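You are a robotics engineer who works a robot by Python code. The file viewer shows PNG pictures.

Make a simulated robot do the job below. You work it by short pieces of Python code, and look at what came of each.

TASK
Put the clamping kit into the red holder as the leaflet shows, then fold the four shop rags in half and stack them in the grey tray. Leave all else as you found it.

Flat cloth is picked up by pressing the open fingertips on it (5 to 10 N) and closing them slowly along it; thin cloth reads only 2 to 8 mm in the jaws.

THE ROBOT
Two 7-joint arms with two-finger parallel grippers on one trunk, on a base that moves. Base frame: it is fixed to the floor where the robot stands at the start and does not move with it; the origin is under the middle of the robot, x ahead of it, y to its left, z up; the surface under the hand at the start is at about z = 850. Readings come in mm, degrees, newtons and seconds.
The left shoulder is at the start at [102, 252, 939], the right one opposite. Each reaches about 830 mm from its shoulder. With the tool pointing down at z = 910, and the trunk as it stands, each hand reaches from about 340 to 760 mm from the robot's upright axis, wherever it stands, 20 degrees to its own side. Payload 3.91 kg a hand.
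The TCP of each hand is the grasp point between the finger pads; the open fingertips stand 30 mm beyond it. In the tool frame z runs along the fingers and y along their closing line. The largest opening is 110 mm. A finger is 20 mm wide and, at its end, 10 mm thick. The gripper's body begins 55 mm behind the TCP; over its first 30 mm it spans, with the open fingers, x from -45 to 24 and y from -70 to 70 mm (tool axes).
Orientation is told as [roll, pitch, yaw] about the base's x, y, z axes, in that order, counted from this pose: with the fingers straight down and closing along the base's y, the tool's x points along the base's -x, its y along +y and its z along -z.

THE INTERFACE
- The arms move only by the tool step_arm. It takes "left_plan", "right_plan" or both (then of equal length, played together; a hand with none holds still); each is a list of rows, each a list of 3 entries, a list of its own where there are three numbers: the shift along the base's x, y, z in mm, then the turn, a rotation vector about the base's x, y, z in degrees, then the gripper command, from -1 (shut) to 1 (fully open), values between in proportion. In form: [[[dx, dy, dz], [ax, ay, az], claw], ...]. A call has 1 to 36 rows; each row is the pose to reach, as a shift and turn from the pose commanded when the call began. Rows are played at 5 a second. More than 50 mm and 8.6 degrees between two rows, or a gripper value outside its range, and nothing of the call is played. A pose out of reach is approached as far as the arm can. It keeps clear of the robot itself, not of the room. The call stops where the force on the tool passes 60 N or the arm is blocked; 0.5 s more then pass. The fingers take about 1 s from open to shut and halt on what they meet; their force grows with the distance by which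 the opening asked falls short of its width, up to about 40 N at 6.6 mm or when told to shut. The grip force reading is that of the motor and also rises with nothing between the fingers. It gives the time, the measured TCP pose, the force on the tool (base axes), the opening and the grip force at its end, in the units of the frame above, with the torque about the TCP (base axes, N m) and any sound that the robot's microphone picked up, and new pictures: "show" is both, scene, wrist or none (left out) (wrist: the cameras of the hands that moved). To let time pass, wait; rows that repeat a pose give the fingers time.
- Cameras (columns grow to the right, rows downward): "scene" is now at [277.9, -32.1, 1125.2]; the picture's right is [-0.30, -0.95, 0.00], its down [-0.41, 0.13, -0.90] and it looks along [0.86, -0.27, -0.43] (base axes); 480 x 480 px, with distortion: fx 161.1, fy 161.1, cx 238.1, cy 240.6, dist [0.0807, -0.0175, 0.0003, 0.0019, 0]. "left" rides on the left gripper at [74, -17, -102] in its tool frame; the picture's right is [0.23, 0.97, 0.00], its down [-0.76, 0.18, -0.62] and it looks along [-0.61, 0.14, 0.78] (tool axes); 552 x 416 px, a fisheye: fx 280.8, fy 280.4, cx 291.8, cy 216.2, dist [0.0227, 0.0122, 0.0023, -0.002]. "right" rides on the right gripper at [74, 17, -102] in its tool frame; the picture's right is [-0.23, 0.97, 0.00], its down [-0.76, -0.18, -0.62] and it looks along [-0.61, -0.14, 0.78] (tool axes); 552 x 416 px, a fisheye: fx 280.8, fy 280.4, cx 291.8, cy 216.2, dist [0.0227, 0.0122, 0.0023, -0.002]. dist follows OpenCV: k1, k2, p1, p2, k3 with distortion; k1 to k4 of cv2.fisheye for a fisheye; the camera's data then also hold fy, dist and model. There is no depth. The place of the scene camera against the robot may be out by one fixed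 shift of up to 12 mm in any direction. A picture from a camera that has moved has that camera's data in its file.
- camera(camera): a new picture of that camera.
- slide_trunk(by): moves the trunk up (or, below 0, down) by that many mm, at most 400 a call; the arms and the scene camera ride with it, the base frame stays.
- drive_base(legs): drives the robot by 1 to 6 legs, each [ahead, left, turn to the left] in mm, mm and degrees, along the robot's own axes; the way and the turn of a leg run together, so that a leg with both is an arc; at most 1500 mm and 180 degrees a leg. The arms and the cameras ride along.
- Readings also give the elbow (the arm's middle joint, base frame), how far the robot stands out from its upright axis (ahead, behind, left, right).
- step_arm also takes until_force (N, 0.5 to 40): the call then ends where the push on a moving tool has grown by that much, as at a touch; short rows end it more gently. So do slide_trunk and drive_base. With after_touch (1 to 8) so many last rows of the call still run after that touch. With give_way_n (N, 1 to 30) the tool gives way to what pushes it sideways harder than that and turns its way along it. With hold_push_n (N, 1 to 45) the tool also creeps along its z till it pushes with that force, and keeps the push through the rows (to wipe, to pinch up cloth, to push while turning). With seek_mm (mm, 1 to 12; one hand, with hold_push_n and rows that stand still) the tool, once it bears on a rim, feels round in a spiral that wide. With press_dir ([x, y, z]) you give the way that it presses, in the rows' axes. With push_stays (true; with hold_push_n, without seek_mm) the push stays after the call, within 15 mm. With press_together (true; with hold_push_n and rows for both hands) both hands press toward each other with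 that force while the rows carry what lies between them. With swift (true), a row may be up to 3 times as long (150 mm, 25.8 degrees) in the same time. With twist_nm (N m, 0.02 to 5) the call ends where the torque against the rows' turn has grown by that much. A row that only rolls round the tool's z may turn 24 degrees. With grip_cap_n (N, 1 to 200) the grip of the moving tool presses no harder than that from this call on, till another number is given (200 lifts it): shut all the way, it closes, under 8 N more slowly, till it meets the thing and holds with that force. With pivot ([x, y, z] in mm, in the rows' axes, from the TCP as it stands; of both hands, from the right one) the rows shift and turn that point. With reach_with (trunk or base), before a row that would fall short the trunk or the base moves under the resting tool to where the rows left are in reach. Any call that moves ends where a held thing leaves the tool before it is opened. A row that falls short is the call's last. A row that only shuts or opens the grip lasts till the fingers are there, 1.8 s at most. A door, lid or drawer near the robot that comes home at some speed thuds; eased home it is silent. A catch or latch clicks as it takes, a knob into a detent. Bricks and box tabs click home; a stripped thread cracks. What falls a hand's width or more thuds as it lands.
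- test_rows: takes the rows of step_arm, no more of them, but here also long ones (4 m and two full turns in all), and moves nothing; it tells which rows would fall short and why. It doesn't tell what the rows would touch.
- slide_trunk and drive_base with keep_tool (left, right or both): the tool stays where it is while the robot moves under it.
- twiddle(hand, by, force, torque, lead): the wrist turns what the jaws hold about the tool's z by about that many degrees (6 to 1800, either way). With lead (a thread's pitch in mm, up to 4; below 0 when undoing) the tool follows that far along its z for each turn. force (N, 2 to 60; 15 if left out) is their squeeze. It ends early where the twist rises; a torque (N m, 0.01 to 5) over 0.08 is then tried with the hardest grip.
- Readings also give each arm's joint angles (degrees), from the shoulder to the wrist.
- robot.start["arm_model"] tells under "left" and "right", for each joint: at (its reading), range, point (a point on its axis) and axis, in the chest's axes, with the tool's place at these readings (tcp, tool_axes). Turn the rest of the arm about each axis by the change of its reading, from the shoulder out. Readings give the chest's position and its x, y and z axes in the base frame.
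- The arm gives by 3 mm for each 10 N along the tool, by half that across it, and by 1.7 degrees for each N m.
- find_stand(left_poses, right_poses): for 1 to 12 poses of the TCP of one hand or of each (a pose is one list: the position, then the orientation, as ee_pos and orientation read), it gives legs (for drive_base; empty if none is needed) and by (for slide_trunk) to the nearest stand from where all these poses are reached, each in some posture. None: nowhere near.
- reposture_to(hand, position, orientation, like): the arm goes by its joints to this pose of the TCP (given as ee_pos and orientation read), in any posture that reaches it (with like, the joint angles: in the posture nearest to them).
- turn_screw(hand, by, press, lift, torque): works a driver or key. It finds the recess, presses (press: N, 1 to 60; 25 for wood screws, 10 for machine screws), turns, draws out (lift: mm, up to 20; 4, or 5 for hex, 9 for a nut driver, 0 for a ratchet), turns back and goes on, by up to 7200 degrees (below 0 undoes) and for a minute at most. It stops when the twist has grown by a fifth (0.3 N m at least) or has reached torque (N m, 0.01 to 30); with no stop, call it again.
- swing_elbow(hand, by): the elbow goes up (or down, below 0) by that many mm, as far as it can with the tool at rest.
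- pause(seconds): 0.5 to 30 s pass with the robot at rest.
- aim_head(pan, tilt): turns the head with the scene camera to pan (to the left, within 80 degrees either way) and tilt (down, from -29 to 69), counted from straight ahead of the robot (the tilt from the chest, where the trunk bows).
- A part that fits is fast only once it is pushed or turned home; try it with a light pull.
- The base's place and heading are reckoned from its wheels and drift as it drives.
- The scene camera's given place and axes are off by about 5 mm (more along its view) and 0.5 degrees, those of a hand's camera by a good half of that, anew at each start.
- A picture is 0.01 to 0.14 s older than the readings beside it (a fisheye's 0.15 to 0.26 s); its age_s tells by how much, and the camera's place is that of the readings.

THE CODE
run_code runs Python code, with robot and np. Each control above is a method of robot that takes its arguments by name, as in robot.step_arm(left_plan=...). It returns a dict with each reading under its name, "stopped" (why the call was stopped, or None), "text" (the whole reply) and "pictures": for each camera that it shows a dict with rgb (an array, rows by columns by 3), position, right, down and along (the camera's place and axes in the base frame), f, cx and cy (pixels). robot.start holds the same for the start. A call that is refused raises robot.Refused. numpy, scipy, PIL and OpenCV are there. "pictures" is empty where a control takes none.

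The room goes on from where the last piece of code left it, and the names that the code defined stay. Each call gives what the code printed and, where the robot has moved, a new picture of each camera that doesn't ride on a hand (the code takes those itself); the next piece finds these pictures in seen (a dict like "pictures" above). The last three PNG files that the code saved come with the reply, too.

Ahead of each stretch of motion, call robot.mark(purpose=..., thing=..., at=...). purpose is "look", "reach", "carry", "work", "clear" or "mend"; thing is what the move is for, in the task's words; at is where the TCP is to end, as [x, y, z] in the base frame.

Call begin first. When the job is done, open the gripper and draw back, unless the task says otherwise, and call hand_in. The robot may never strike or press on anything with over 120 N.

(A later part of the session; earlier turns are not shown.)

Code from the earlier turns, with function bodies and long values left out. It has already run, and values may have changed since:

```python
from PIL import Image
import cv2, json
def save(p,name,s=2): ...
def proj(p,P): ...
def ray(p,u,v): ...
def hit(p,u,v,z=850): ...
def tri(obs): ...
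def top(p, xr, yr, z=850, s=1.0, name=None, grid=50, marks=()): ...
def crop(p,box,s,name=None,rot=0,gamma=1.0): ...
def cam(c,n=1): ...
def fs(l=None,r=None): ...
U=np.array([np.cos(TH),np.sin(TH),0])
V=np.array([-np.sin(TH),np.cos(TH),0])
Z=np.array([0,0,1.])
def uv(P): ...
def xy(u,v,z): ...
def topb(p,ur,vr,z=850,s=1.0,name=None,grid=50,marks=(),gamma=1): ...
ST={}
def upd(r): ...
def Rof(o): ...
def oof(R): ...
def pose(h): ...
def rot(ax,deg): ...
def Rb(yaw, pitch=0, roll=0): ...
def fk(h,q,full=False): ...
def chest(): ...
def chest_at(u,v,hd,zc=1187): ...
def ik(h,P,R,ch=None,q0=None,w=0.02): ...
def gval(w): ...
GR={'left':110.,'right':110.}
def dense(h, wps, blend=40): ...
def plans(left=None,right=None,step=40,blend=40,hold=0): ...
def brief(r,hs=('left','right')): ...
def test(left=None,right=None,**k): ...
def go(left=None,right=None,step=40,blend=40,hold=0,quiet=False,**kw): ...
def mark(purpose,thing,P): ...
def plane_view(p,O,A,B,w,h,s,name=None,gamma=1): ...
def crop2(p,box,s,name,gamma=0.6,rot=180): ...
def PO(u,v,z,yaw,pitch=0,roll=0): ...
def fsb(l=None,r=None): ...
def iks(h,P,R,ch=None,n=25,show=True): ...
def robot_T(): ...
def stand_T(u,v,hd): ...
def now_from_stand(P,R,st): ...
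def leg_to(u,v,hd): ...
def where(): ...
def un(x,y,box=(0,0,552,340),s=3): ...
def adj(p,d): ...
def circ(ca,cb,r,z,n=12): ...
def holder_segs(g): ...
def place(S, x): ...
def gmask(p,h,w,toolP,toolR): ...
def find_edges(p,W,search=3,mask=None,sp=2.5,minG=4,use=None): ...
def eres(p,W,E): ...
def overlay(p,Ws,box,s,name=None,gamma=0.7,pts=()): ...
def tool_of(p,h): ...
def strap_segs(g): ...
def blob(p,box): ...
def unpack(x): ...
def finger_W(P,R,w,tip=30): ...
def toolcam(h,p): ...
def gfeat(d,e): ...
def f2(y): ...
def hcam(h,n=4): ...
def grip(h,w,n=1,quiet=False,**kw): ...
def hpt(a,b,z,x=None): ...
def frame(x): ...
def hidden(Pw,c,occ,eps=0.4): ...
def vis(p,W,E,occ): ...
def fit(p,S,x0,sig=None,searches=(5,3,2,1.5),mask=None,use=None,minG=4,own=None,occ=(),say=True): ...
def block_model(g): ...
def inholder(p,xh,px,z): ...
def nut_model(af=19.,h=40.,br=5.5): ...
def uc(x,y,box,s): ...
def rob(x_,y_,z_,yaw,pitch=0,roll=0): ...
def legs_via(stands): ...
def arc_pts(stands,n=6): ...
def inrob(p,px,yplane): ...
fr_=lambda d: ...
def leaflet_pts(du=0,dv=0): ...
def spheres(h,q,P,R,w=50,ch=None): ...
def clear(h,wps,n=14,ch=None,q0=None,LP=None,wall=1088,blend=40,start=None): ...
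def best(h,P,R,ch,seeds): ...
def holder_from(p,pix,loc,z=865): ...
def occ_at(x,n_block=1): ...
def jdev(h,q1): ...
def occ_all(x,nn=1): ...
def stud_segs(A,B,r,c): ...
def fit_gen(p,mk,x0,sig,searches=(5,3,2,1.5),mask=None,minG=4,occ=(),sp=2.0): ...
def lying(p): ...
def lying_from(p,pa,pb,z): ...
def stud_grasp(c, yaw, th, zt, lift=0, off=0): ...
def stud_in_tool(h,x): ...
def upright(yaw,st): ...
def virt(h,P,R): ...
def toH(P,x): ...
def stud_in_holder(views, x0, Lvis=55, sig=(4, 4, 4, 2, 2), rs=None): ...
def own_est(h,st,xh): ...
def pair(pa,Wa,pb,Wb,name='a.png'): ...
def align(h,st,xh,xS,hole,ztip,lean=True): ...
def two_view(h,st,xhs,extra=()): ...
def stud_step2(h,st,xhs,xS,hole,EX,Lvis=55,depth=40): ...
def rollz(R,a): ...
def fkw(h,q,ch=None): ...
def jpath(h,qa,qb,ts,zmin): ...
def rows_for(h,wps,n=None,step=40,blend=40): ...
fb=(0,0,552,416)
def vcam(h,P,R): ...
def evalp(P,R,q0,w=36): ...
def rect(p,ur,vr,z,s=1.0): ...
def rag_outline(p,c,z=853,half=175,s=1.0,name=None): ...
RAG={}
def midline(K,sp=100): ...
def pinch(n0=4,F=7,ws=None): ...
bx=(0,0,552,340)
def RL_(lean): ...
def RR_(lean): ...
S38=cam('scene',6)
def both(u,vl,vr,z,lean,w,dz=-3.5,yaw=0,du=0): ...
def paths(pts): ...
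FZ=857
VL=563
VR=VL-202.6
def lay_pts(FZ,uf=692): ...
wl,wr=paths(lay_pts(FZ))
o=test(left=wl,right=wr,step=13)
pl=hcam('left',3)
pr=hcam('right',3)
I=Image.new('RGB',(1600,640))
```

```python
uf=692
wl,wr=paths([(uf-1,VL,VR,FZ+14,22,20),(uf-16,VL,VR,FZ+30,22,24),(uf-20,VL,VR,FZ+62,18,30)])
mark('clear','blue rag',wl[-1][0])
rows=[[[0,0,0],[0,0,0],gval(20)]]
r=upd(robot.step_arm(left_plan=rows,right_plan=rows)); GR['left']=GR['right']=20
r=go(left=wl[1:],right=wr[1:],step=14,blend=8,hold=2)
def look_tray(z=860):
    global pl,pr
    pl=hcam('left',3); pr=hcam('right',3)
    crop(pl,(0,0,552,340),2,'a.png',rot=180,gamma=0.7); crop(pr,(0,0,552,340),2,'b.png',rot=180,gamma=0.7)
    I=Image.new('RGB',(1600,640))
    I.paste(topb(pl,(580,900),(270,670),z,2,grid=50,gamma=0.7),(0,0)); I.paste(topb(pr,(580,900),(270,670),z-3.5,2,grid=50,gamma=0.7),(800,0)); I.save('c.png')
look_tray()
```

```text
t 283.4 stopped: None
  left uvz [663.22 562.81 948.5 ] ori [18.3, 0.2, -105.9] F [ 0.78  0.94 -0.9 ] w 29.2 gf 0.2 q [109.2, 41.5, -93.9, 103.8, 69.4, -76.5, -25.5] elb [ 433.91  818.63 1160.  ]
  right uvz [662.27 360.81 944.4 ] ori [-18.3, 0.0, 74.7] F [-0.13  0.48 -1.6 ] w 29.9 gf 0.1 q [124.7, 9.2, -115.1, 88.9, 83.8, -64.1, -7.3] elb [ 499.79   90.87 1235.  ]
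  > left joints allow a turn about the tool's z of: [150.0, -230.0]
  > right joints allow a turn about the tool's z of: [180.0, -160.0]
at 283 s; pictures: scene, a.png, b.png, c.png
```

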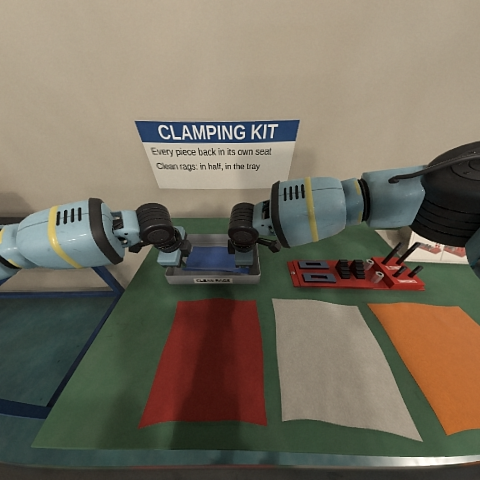

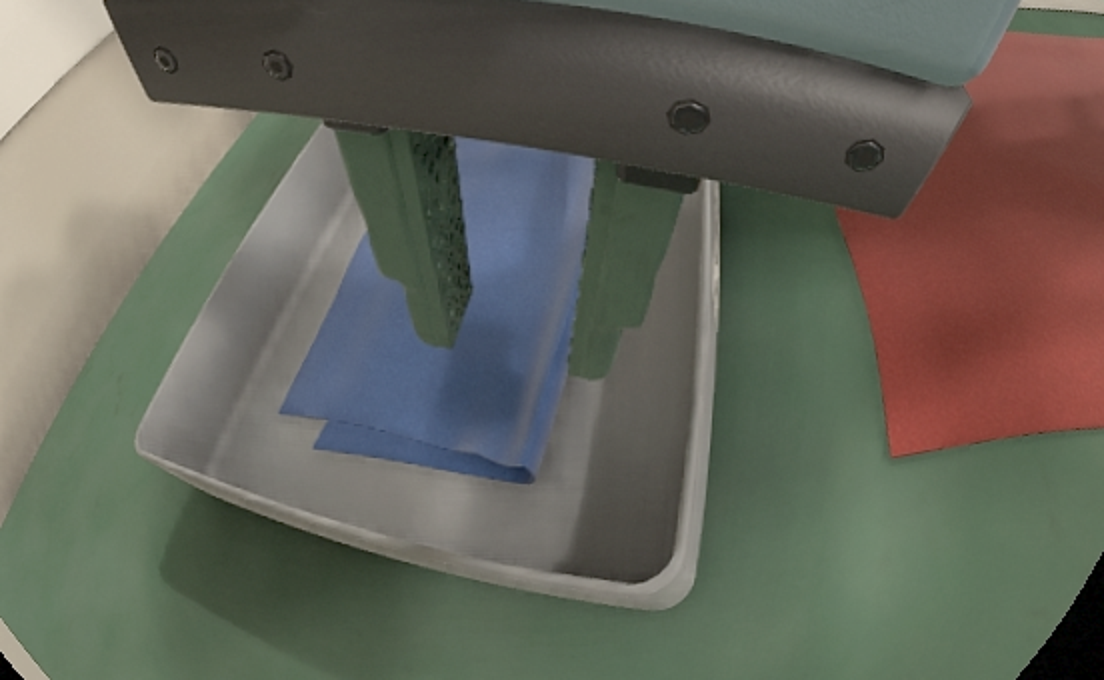

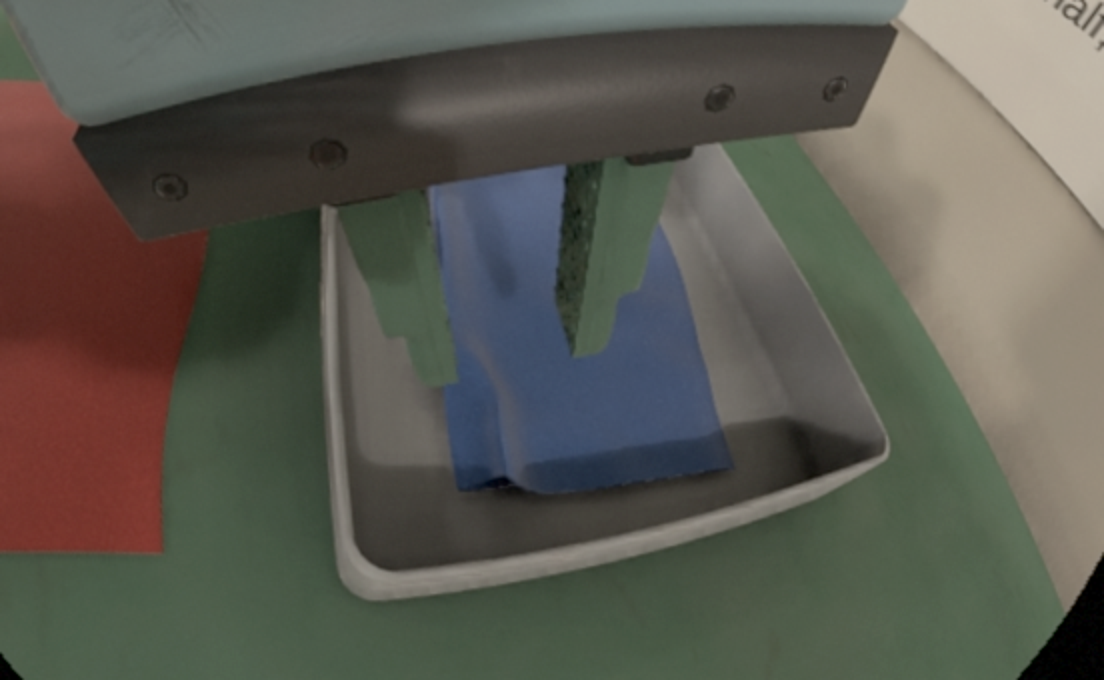

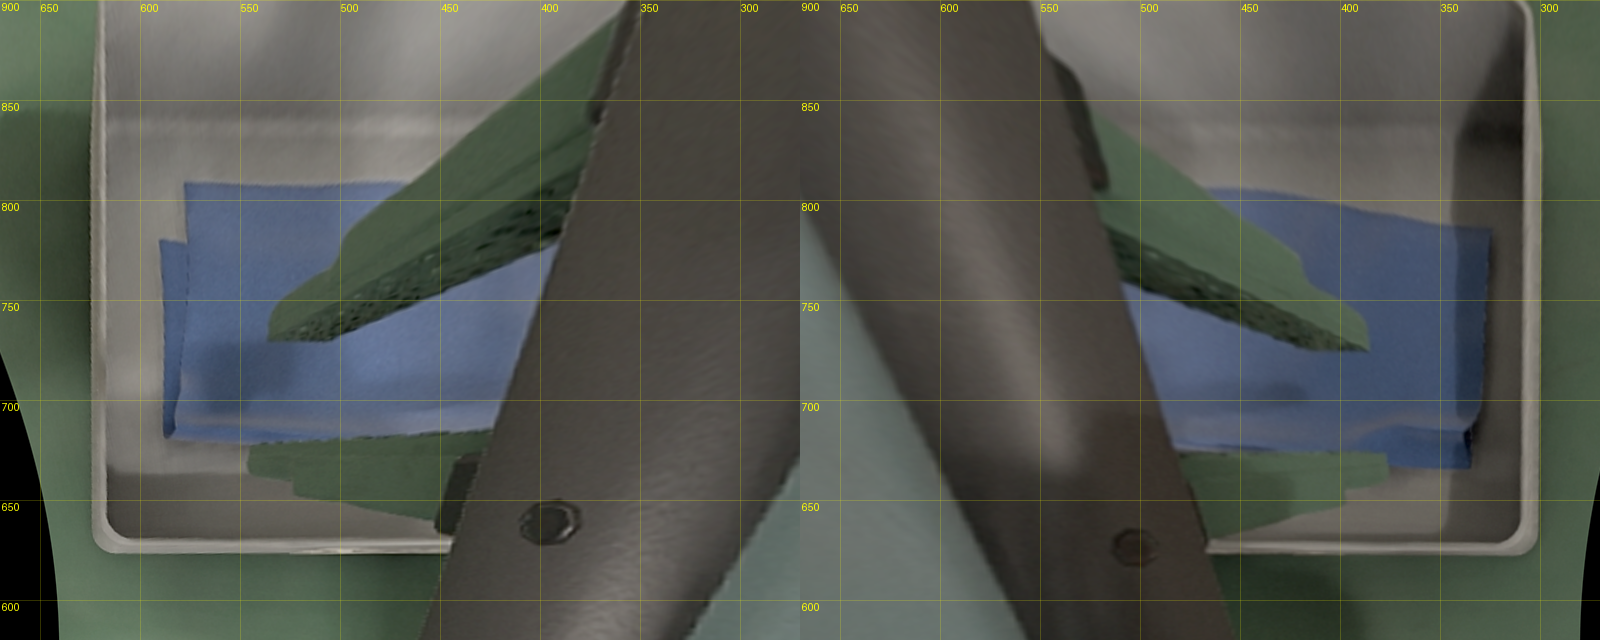

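```python
Pm=xy(730,556,FZ+30+9)
mark('mend','blue rag: stroke the top layer even',Pm)
r=go(left=[(xy(715,557,FZ+30+35),Rb(-90),0),(Pm,Rb(-90),0)],step=22,blend=12,quiet=True); print(uv(r['left_ft_force']))
dv=-U*12+V*3
rows=[[[0,0,0],[0,0,0],-1]]*4+[[(dv*t).tolist(),[0,0,0],-1] for t in(0.25,0.5,0.75,1,1)]
r=upd(robot.step_arm(left_plan=rows,hold_push_n=2)); brief(r,['left'])
look_tray()
```

```text
[0.04 0.22 0.2 ]
t 287.9 stopped: None
  left uvz [717.49 559.07 889.6 ] ori [-0.1, 0.0, -105.2] F [0.62 0.38 2.9 ] w 0.0 gf 27.8 q [103.6, 26.3, -92.0, 68.6, 84.7, -81.6, -47.3] elb [ 474.16  741.59 1127.9 ]
  > left joints allow a turn about the tool's z of: [120.0, -220.0]
at 288 s; pictures: scene, a.png, b.png, c.png
```

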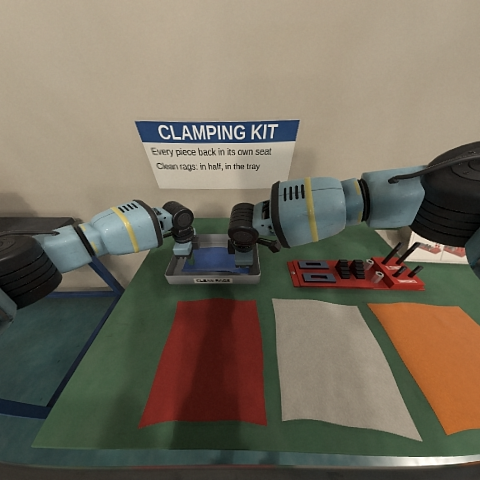

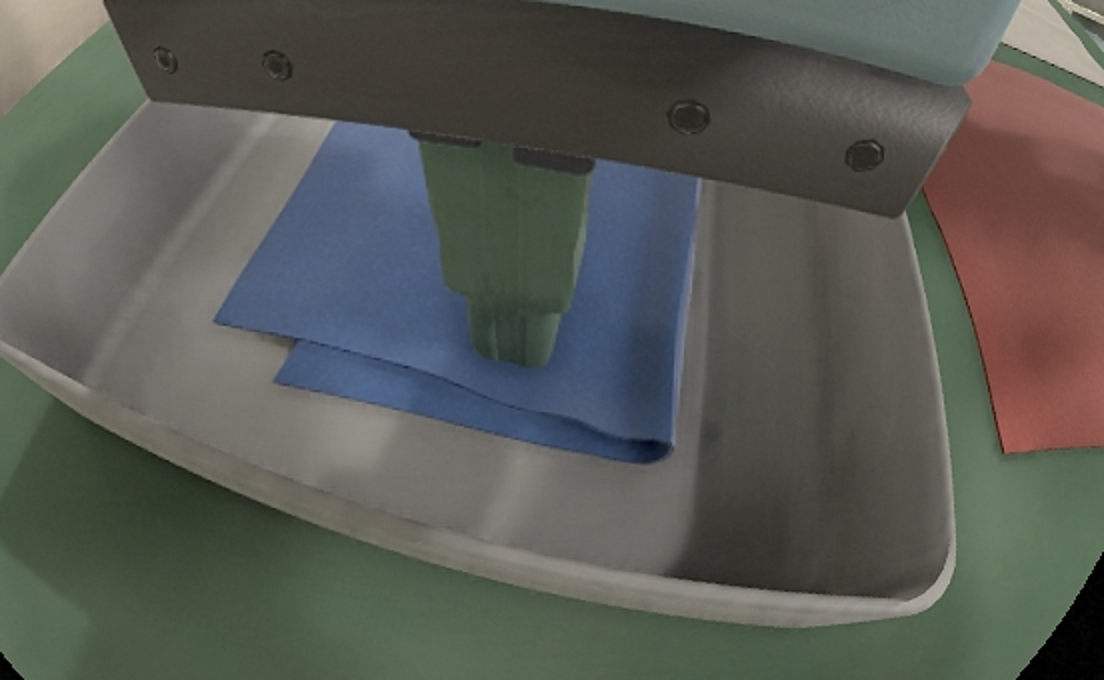

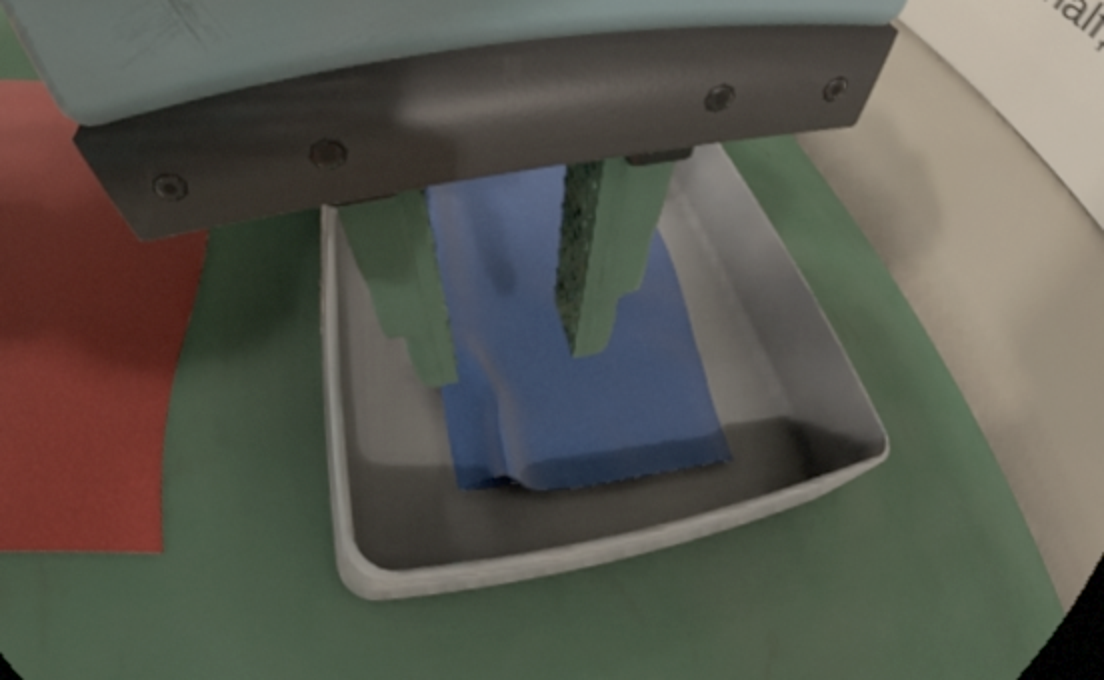

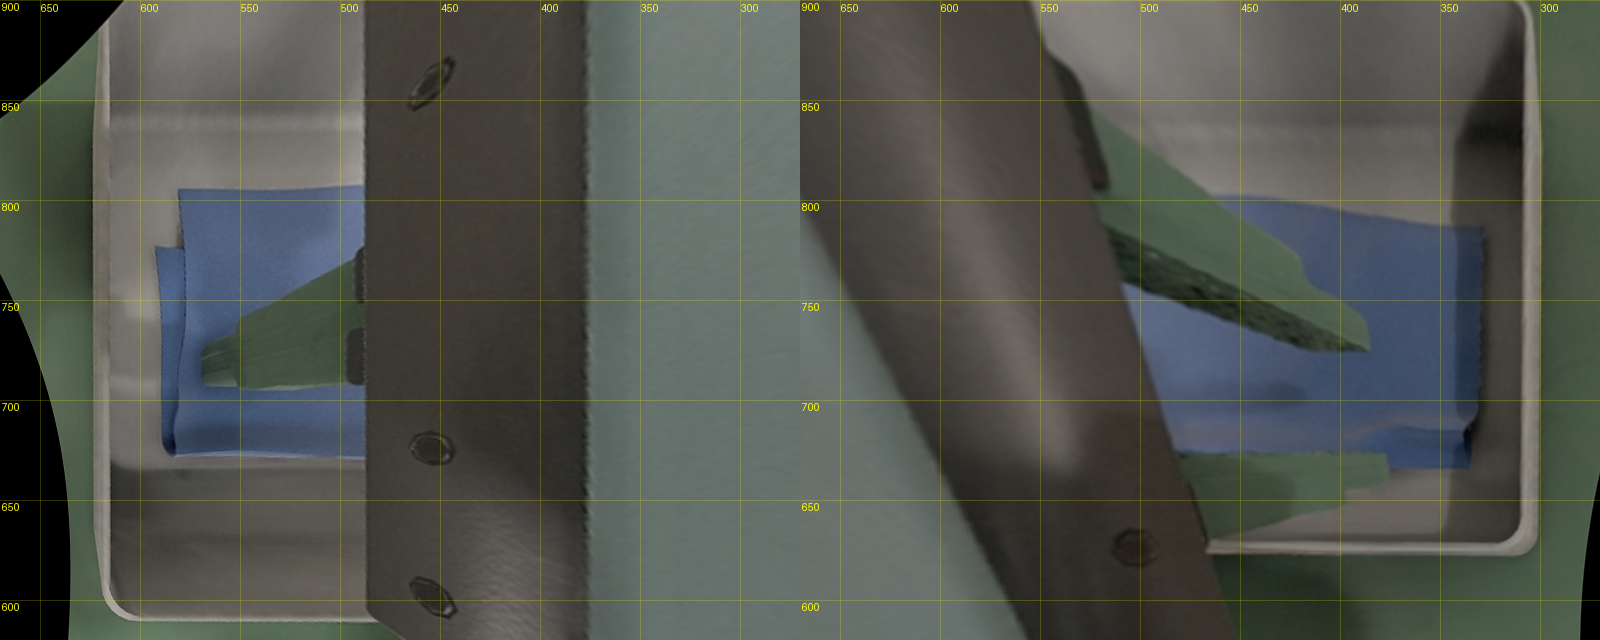

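```python
pl=hcam('left',10)
crop(pl,(200,90,460,200),6,'a.png',rot=180,gamma=0.6)
for ln in(0,3,6):
    P,R,_=both(794,563,360,859.5,ln,18)[0]
    print(ln,robot.test_rows(**plans(left=[(P+[0,0,15],R,18),(P,R,18)]))['text'][:160], ik('left',P,R)[0].round())
for x,y in[(213,322),(274,382),(296,339),(672,450)]: print(uv(hit(pl,*un(x,y,bx,2),858.5)))
```

```text
0 every row is in reach [104.   7. -90.  26.  87. -82. -71.]
3 every row is in reach [104.  12. -91.  37.  86. -79. -65.]
6 every row is in reach [104.  16. -91.  45.  84. -76. -61.]
[806.78 580.51 858.5 ]
[777.66 591.99 858.5 ]
[777.41 577.79 858.5 ]
[672.09 583.57 858.5 ]
at 288 s; pictures: scene, a.png
```

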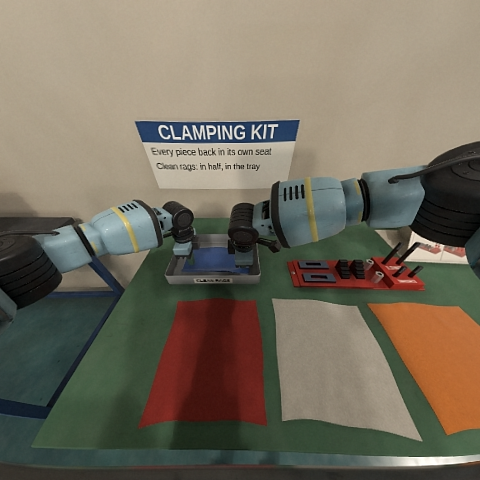

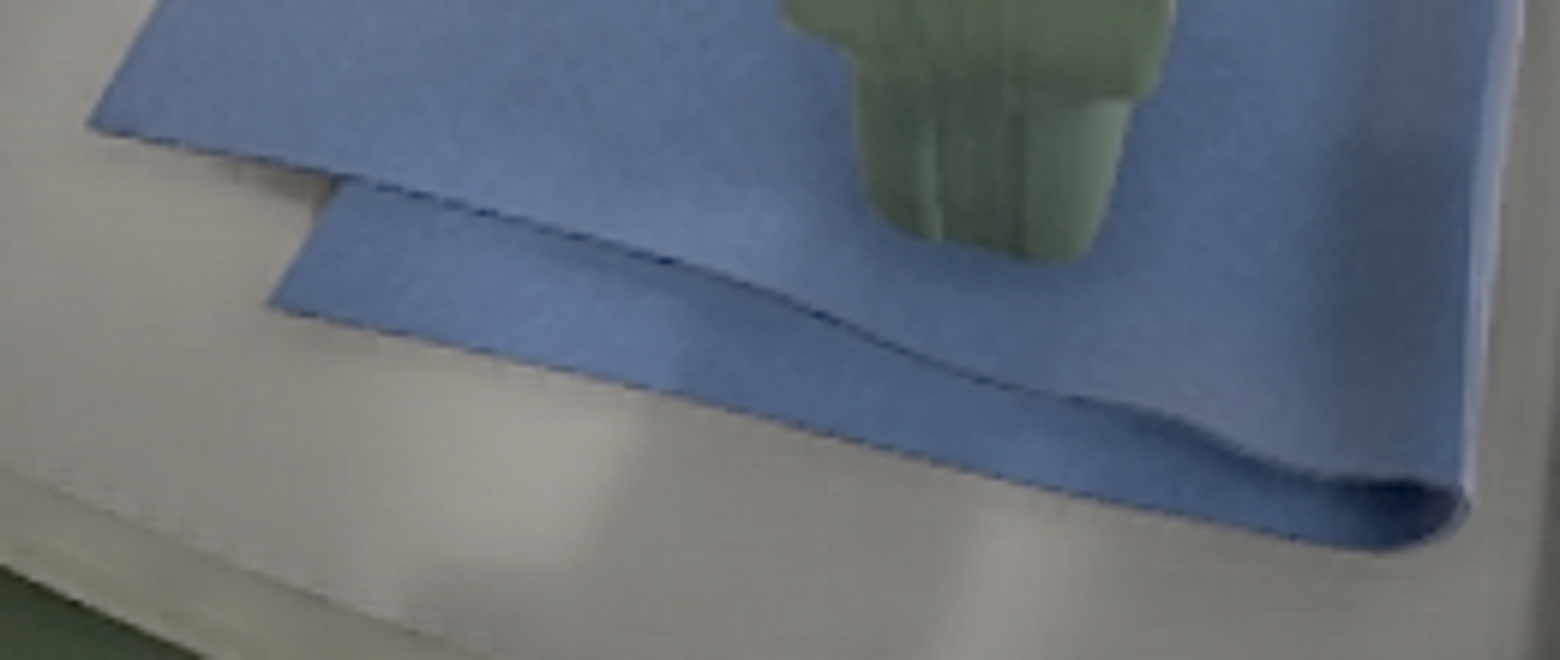

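```python
Pt,Rt=pose('left')
Pc=xy(794,564,FZ+30+4)
mark('mend','blue rag: take the top corner',Pc)
r=go(left=[(Pt+[0,0,22]+U*8,Rb(-90),6),(Pc+[0,0,20]-U*6,Rb(-90),19),(Pc,Rb(-90),19)],step=22,blend=12,hold=1,quiet=True); print(uv(r['left_ee_pos']),uv(r['left_ft_force']),r['left_grip_width'],r['left_orientation']); M0=np.array(r['left_moment'])
pl=hcam('left',3); topb(pl,(650,850),(470,640),858.5,4,'d.png',grid=10,gamma=0.7)
rows=[[[0,0,0],[0,0,0],gval(19)]]*5
r=upd(robot.step_arm(left_plan=rows,hold_push_n=7)); brief(r,['left']); print(uv(np.array(r['left_moment'])-M0))
pl=hcam('left',3); topb(pl,(650,850),(470,640),858.5,4,'e.png',grid=10,gamma=0.7)
```

```text
[793.6  563.78 890.5 ] [-0.3   0.33  1.4 ] 19.3 [-0.2, 0.1, -105.6]
t 290.9 stopped: None
  left uvz [793.47 563.85 890.1 ] ori [-0.2, 0.1, -105.6] F [0.33 0.3  8.  ] w 19.2 gf 0.1 q [103.4, 7.0, -88.6, 25.7, 85.8, -82.2, -71.6] elb [ 497.23  631.86 1125.2 ]
  > left joints allow a turn about the tool's z of: [100.0, -240.0]
[0.02 0.11 0.  ]
at 291 s; pictures: scene, d.png, e.png
```

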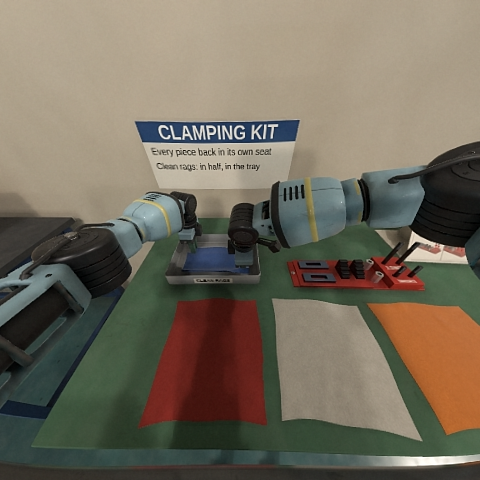

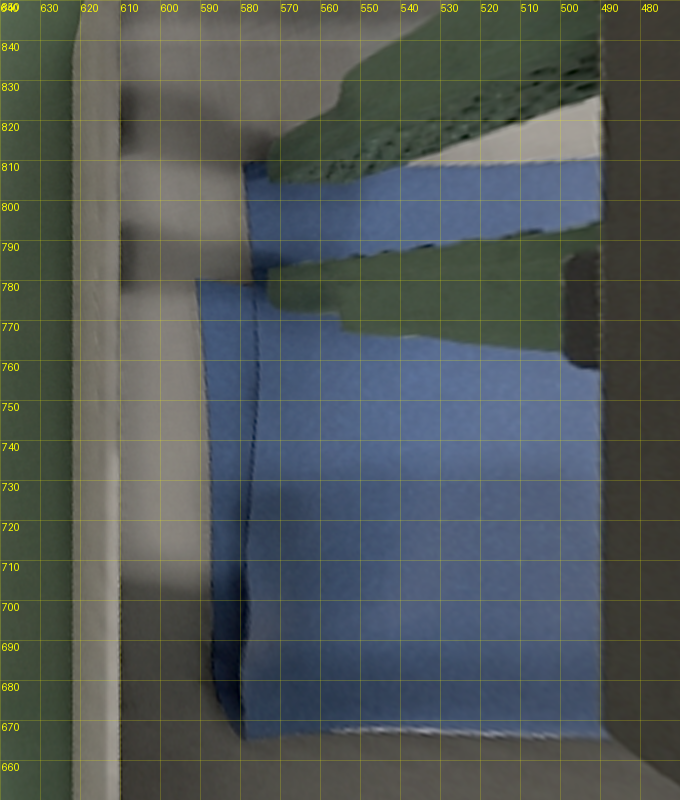

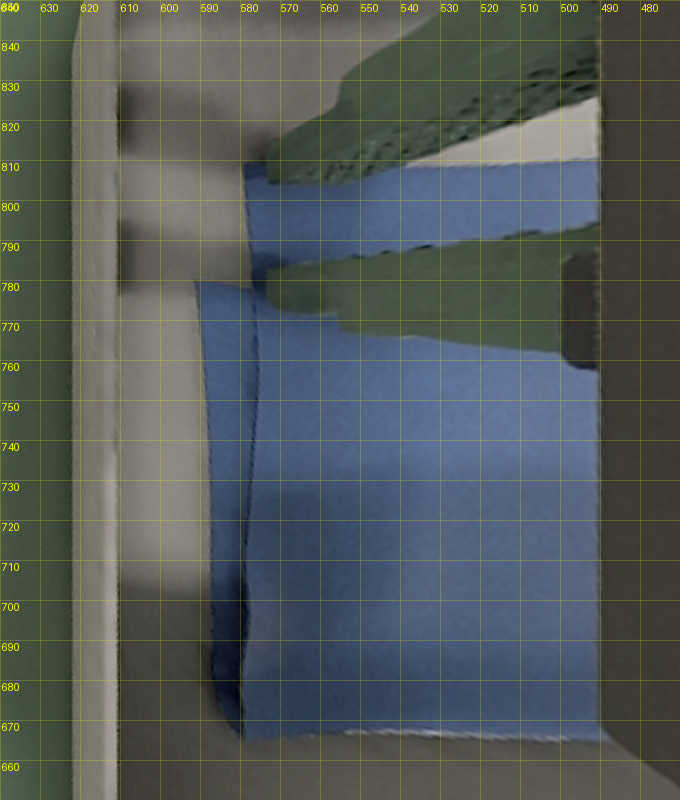

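```python
def load_u(h,M0,F0=np.zeros(3)):
    M=uv(np.array(ST[h+'_moment'])-M0); F=uv(np.array(ST[h+'_ft_force'])-F0)
    return round((-30e-3*F[0]-M[1])/F[2]*1e3,1), round((M[0]-30e-3*F[1])/F[2]*1e3,1),F.round(1)
M0=np.array([-0.02,0.07,0.]); print(load_u('left',M0))
Pt,Rt=pose('left'); piv=(Rt[:,2]*30-U*14).tolist()
rows=[[[0,0,0],(V*a).tolist(),gval(19)] for a in(1,2,2,2,2)]
r=upd(robot.step_arm(left_plan=rows,hold_push_n=8,pivot=piv)); brief(r,['left']); print(load_u('left',M0))
```

```text
(np.float64(-12.6), np.float64(2.2), array([0.3, 0.3, 8. ]))
t 291.8 stopped: None
  left uvz [793.89 563.86 889.7 ] ori [-1.7, -0.2, -105.7] F [ 1.   -0.97  7.9 ] w 19.3 gf 0.1 q [103.5, 0.7, -87.9, 12.5, 86.7, -83.2, -78.8] elb [ 497.    595.27 1126.1 ]
  > left hand out of reach, approached as far as the arm can: row 2 (row 2: the arm is stretched; short by 0.0 mm and 0.0 degrees)
  > left joints allow a turn about the tool's z of: [10.0, -40.0]
(np.float64(6.7), np.float64(3.9), array([ 1. , -1. ,  7.9]))
at 292 s; pictures: scene
```

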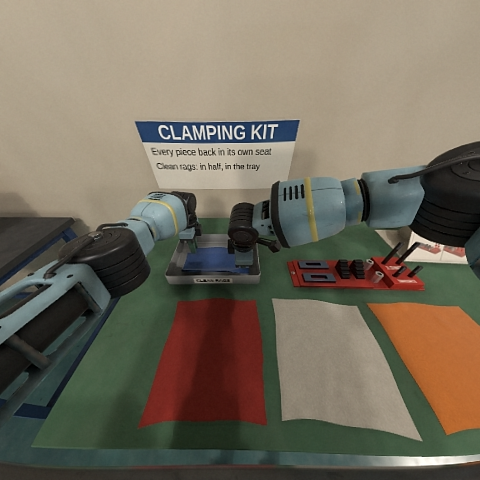

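```python
rows=[[(-U*(19-w)/2*0.6).tolist(),[0,0,0],gval(w)] for w in(15.5,12,8,4,0,0,0)]
r=upd(robot.step_arm(left_plan=rows,hold_push_n=8)); GR['left']=0; brief(r,['left'])
pl=hcam('left',3); topb(pl,(650,850),(470,640),858.5,4,'e.png',grid=10,gamma=0.7); crop(pl,(200,90,460,240),5,'a.png',rot=180,gamma=0.6)
```

```text
t 293.4 stopped: None
  left uvz [788.28 563.87 889.7 ] ori [-1.7, -0.2, -105.7] F [1.47 0.3  7.4 ] w 0.0 gf 5.9 q [103.2, 7.3, -88.1, 26.4, 86.0, -83.6, -71.6] elb [ 496.72  633.69 1124.  ]
  > left joints allow a turn about the tool's z of: [100.0, -240.0]
at 293 s; pictures: scene, e.png, a.png
```

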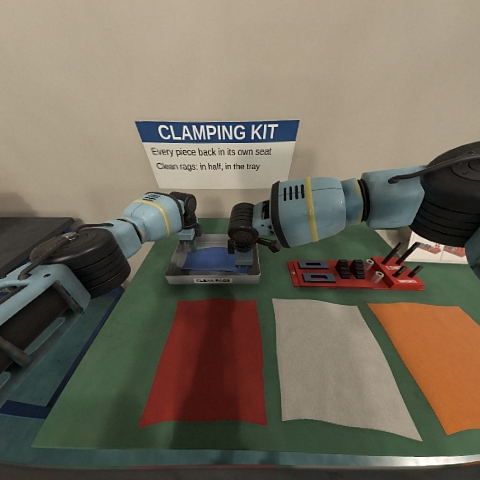

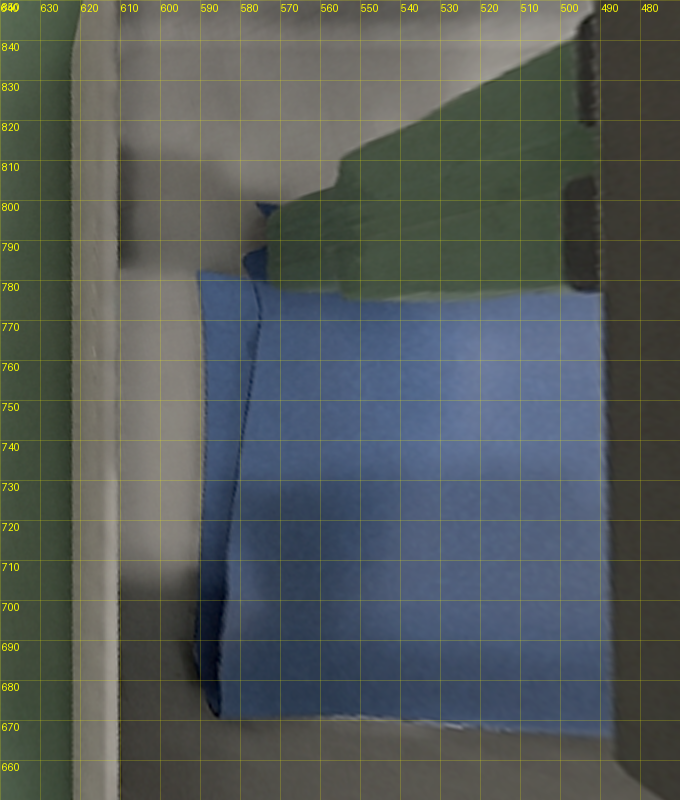

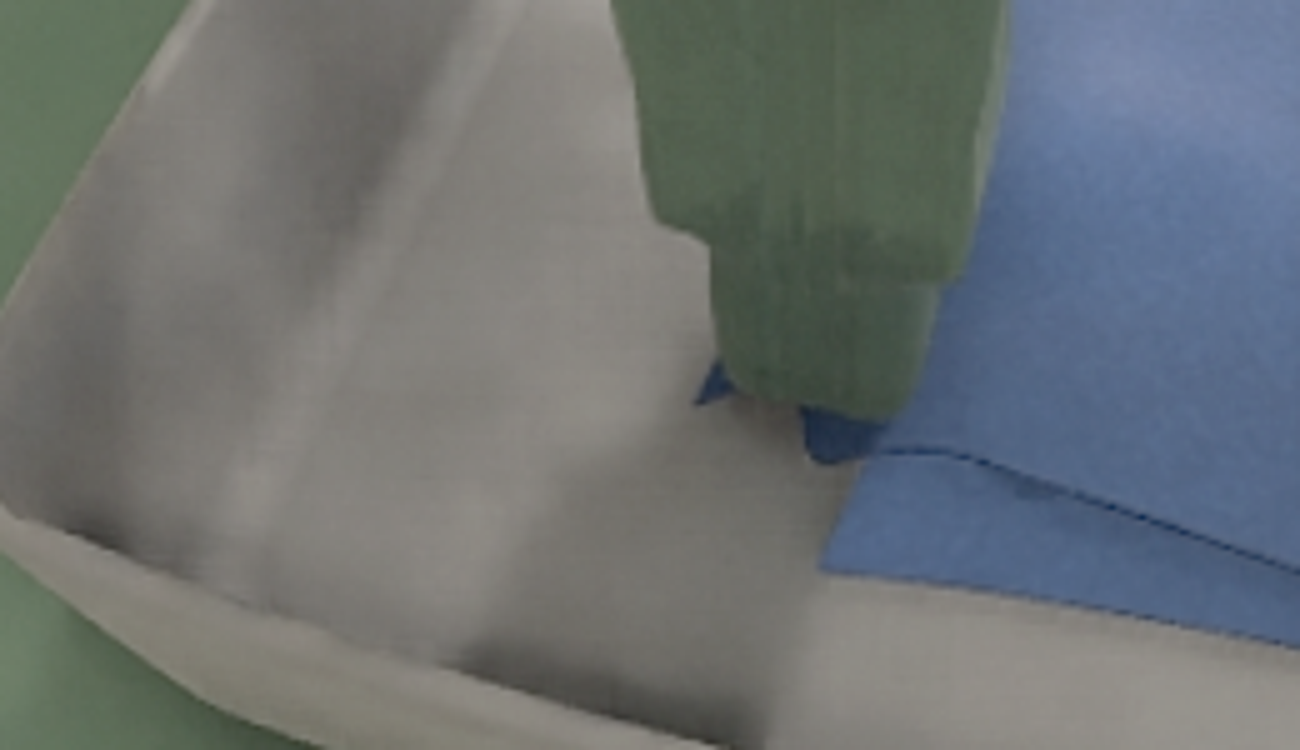

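```python
Pt,Rt=pose('left')
r=go(left=[(Pt+[0,0,12]-U*4,Rb(-90),0),(Pt+[0,0,32]-U*16,RL_(4),0)],step=12,blend=8,hold=3)
look_tray(858.5)
```

```text
t 295.1 stopped: None
  left uvz [771.97 564.32 917.7 ] ori [3.7, 0.3, -105.3] F [ 0.33  0.3  -0.3 ] w 0.0 gf 6.0 q [105.0, 19.7, -88.2, 53.2, 82.5, -82.3, -56.4] elb [ 487.33  704.97 1136.  ]
  > left joints allow a turn about the tool's z of: [110.0, -230.0]
at 295 s; pictures: scene, a.png, b.png, c.png
```

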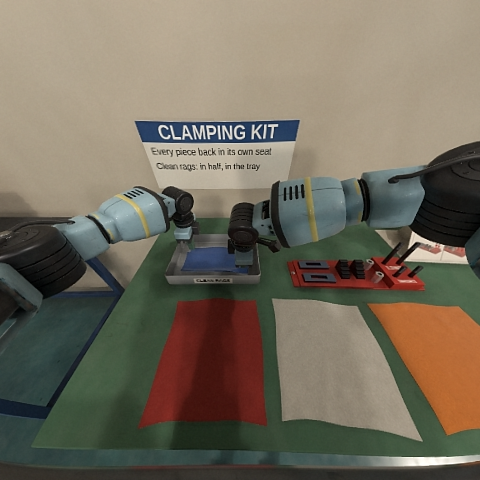

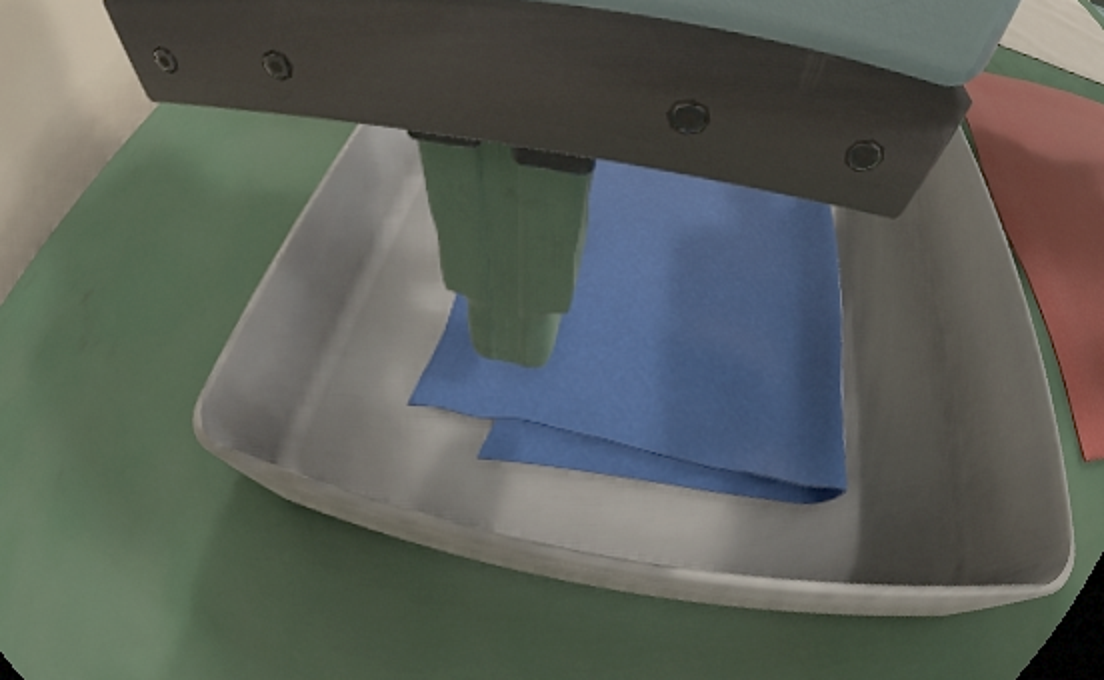

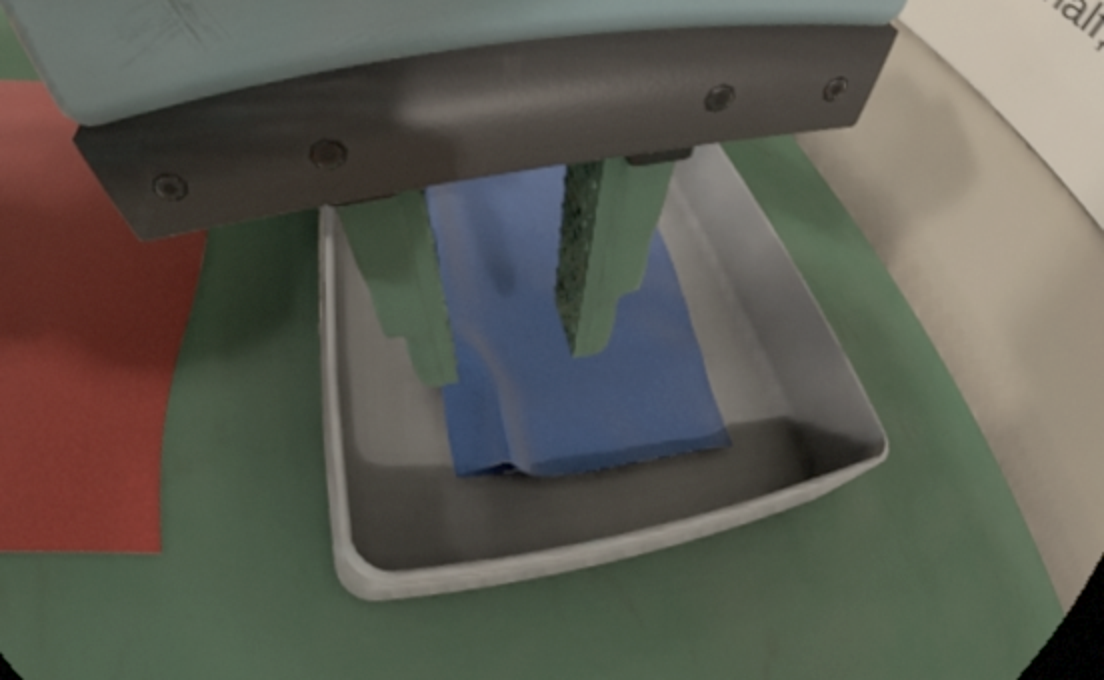

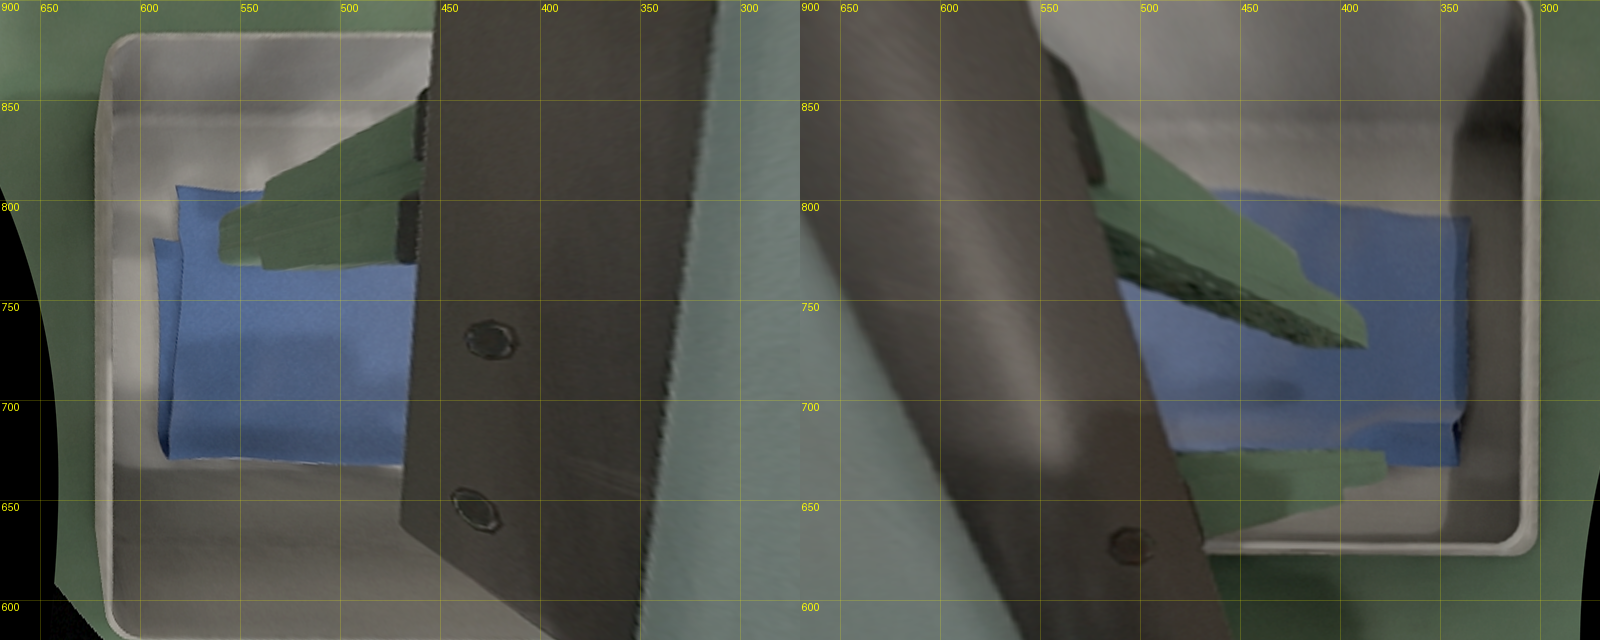

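```python
def edge_along(p,z,P0,d,rng):
    # strongest colour step along the line P0+t*d (bench uv), t in rng; averaged over 5 parallel lines
    ts=np.arange(rng[0],rng[1],0.25); d=np.array(d,float); n=np.array([-d[1],d[0]]); acc=0
    for o in(-4,-2,0,2,4):
        Q=np.array(P0)+n*o+ts[:,None]*d; W=Q[:,:1]*U+Q[:,1:]*V+z*Z; q=proj(p,W).astype(np.float32)
        acc=acc+cv2.remap(p['rgb'].astype(np.float32),q[:,:1],q[:,1:],cv2.INTER_LINEAR)[:,0]
    a=np.log(acc/5+8); from scipy.ndimage import gaussian_filter1d as gf
    g=gf(a,4,axis=0,order=1); m=np.linalg.norm(g-g.mean(1,keepdims=True)*0.6,axis=1); i=m[8:-8].argmax()+8
    return ts[i],m[i]
def refine(h,ang,inset=27):
    p=hcam(h,4); z=854 if h=='left' else 851; sg=1 if h=='left' else -1
    c=uv(pose(h)[0])[:2]; a=np.radians(ang); du=np.array([np.cos(a),np.sin(a)]); dv=np.array([-np.sin(a),np.cos(a)])*sg
    for k in range(2):
        ts,ms=edge_along(p,z,c,dv,(8,46)); c=c+dv*(ts-inset)
        tb,mb=edge_along(p,z,c,du,(105,143)); tf,mf=edge_along(p,z,c,-du,(105,143)); c=c+du*(tb-tf)/2
    print(h,'pinch',c,'length',tb+tf,'contrast',np.round([ms,mb,mf],3))
    return c,p,[c+du*(tb+tf)/2,c-du*(tb+tf)/2,c+dv*inset,c]
def show_rag(L,R_,name='b.png'):
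    I=Image.new('RGB',(1400,700)); cv=(L[0][1]+R_[0][1])/2; cu=(L[0][0]+R_[0][0])/2
    for i,(c,p_,ms) in enumerate((L,R_)): I.paste(topb(p_,(cu-175,cu+175),(cv-175,cv+175),(854,851)[i],2,grid=50,marks=ms,gamma=0.8),(700*i,0))
    I.save(name)
OW=60
HL=xy(438,551,930); HR=xy(438,349,927); ang=0
wl=[(xy(730,560,968),RL_(6),30),(xy(560,554,972),RL_(0),OW),(HL+[0,0,15]+U*15,RL_(0),OW),(HL,RL_(0),OW)]
wr=[(xy(640,359,968),RR_(12),40),(xy(540,352,966),RR_(0),OW),(HR+[0,0,15]+U*15,RR_(0),OW),(HR,RR_(0),OW)]
o=test(left=wl,right=wr)
if 'every' in o['text']:
    mark('reach','red rag, on its middle line',HL-[0,0,46])
    r=go(left=wl,right=wr,step=38,hold=2)
    L=refine('left',0); R_=refine('right',0); show_rag(L,R_)
```

```text
every row is in reach
t 298.1 stopped: None
  left uvz [437.67 551.   929.8 ] ori [0.1, -0.2, -105.6] F [0.17 0.15 0.1 ] w 61.1 gf 0.1 q [102.0, 50.3, -91.8, 138.4, 78.1, -88.3, -2.2] elb [ 397.4   857.49 1134.  ]
  right uvz [437.55 348.61 927.2 ] ori [0.1, 0.0, 74.6] F [ 0.37  0.52 -0.3 ] w 58.9 gf 0.0 q [126.1, 12.3, -113.6, 122.7, 90.5, -65.6, 17.9] elb [ 496.46   73.34 1243.9 ]
  > left joints allow a turn about the tool's z of: [170.0, -180.0]
  > right joints allow a turn about the tool's z of: [150.0, -190.0]
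left pinch [438.42 545.25] length 247.75 contrast [0.07 0.05 0.06]
right pinch [440.55 339.86] length 248.5 contrast [0.07 0.05 0.06]
at 298 s; pictures: scene, b.png
```

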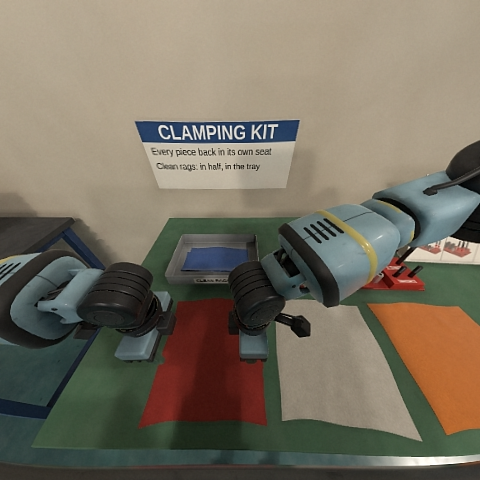

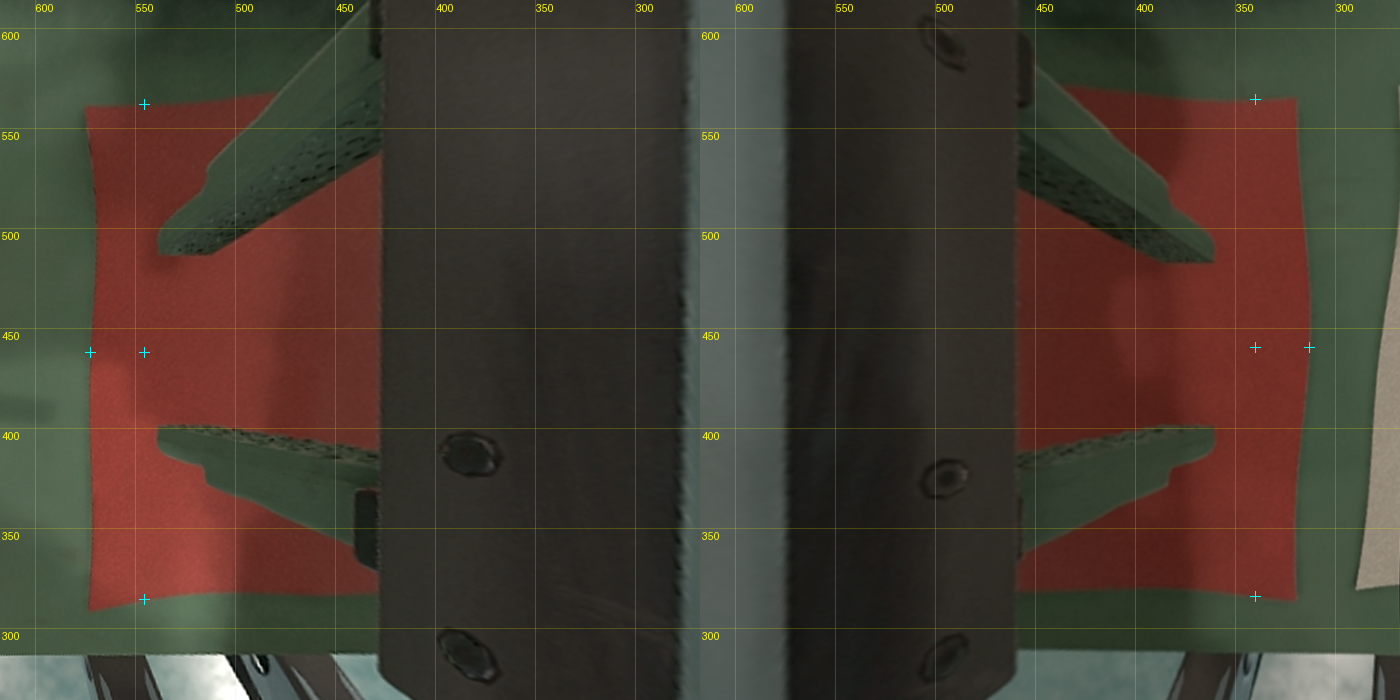

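```python
def press(cl,cr,ang,zl=887,zr=883.5,tl=0,tr=0,F=8):
    global MZ,FZ0
    RLp=rot(Z,ang)@rot(V,tl)@Rb(-90); RRp=rot(Z,ang)@rot(V,tr)@Rb(90)
    r=go(left=[(xy(*cl,zl)+(-Z-RLp[:,2])*30,RLp,OW)],right=[(xy(*cr,zr)+(-Z-RRp[:,2])*30,RRp,OW)],step=20,hold=1,quiet=True)
    MZ={h:np.array(r[h+'_moment']) for h in('left','right')}; FZ0={h:np.array(r[h+'_ft_force']) for h in('left','right')}; print(MZ,FZ0)
    rows=[[[0,0,0],[0,0,0],gval(OW)]]*4
    r=upd(robot.step_arm(left_plan=rows,right_plan=rows,hold_push_n=F)); brief(r)
    for h in MZ: print(h,load_u(h,MZ[h],FZ0[h]))
OW=62
mark('reach','red rag, on its middle line',xy(437.5,545,883))
press((437.5,545),(440,340.5),0)
```

```text
{'left': array([-0.03,  0.05,  0.01]), 'right': array([-0.05,  0.02,  0.01])} {'left': array([0.2, 0.2, 0.2]), 'right': array([ 0.2,  0.3, -0.2])}
t 300.7 stopped: None
  left uvz [437.28 544.56 883.7 ] ori [-0.3, -0.1, -105.7] F [ 1.44  1.54 10.6 ] w 61.0 gf 0.0 q [96.4, 48.3, -95.5, 135.2, 70.3, -85.4, -2.4] elb [ 398.5   849.39 1107.9 ]
  right uvz [440.27 341.06 880.  ] ori [0.3, 0.1, 74.6] F [ 1.13 -0.72  8.4 ] w 61.9 gf 0.1 q [121.3, 11.8, -118.8, 120.7, 83.9, -62.4, 18.5] elb [ 500.98   75.74 1215.  ]
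  > left joints allow a turn about the tool's z of: [170.0, -180.0]
  > right joints allow a turn about the tool's z of: [160.0, -190.0]
left (np.float64(-35.5), np.float64(6.4), array([ 1.3,  1.3, 10.4]))
right (np.float64(-19.1), np.float64(-5.4), array([ 1. , -1.1,  8.6]))
at 301 s; pictures: scene
```

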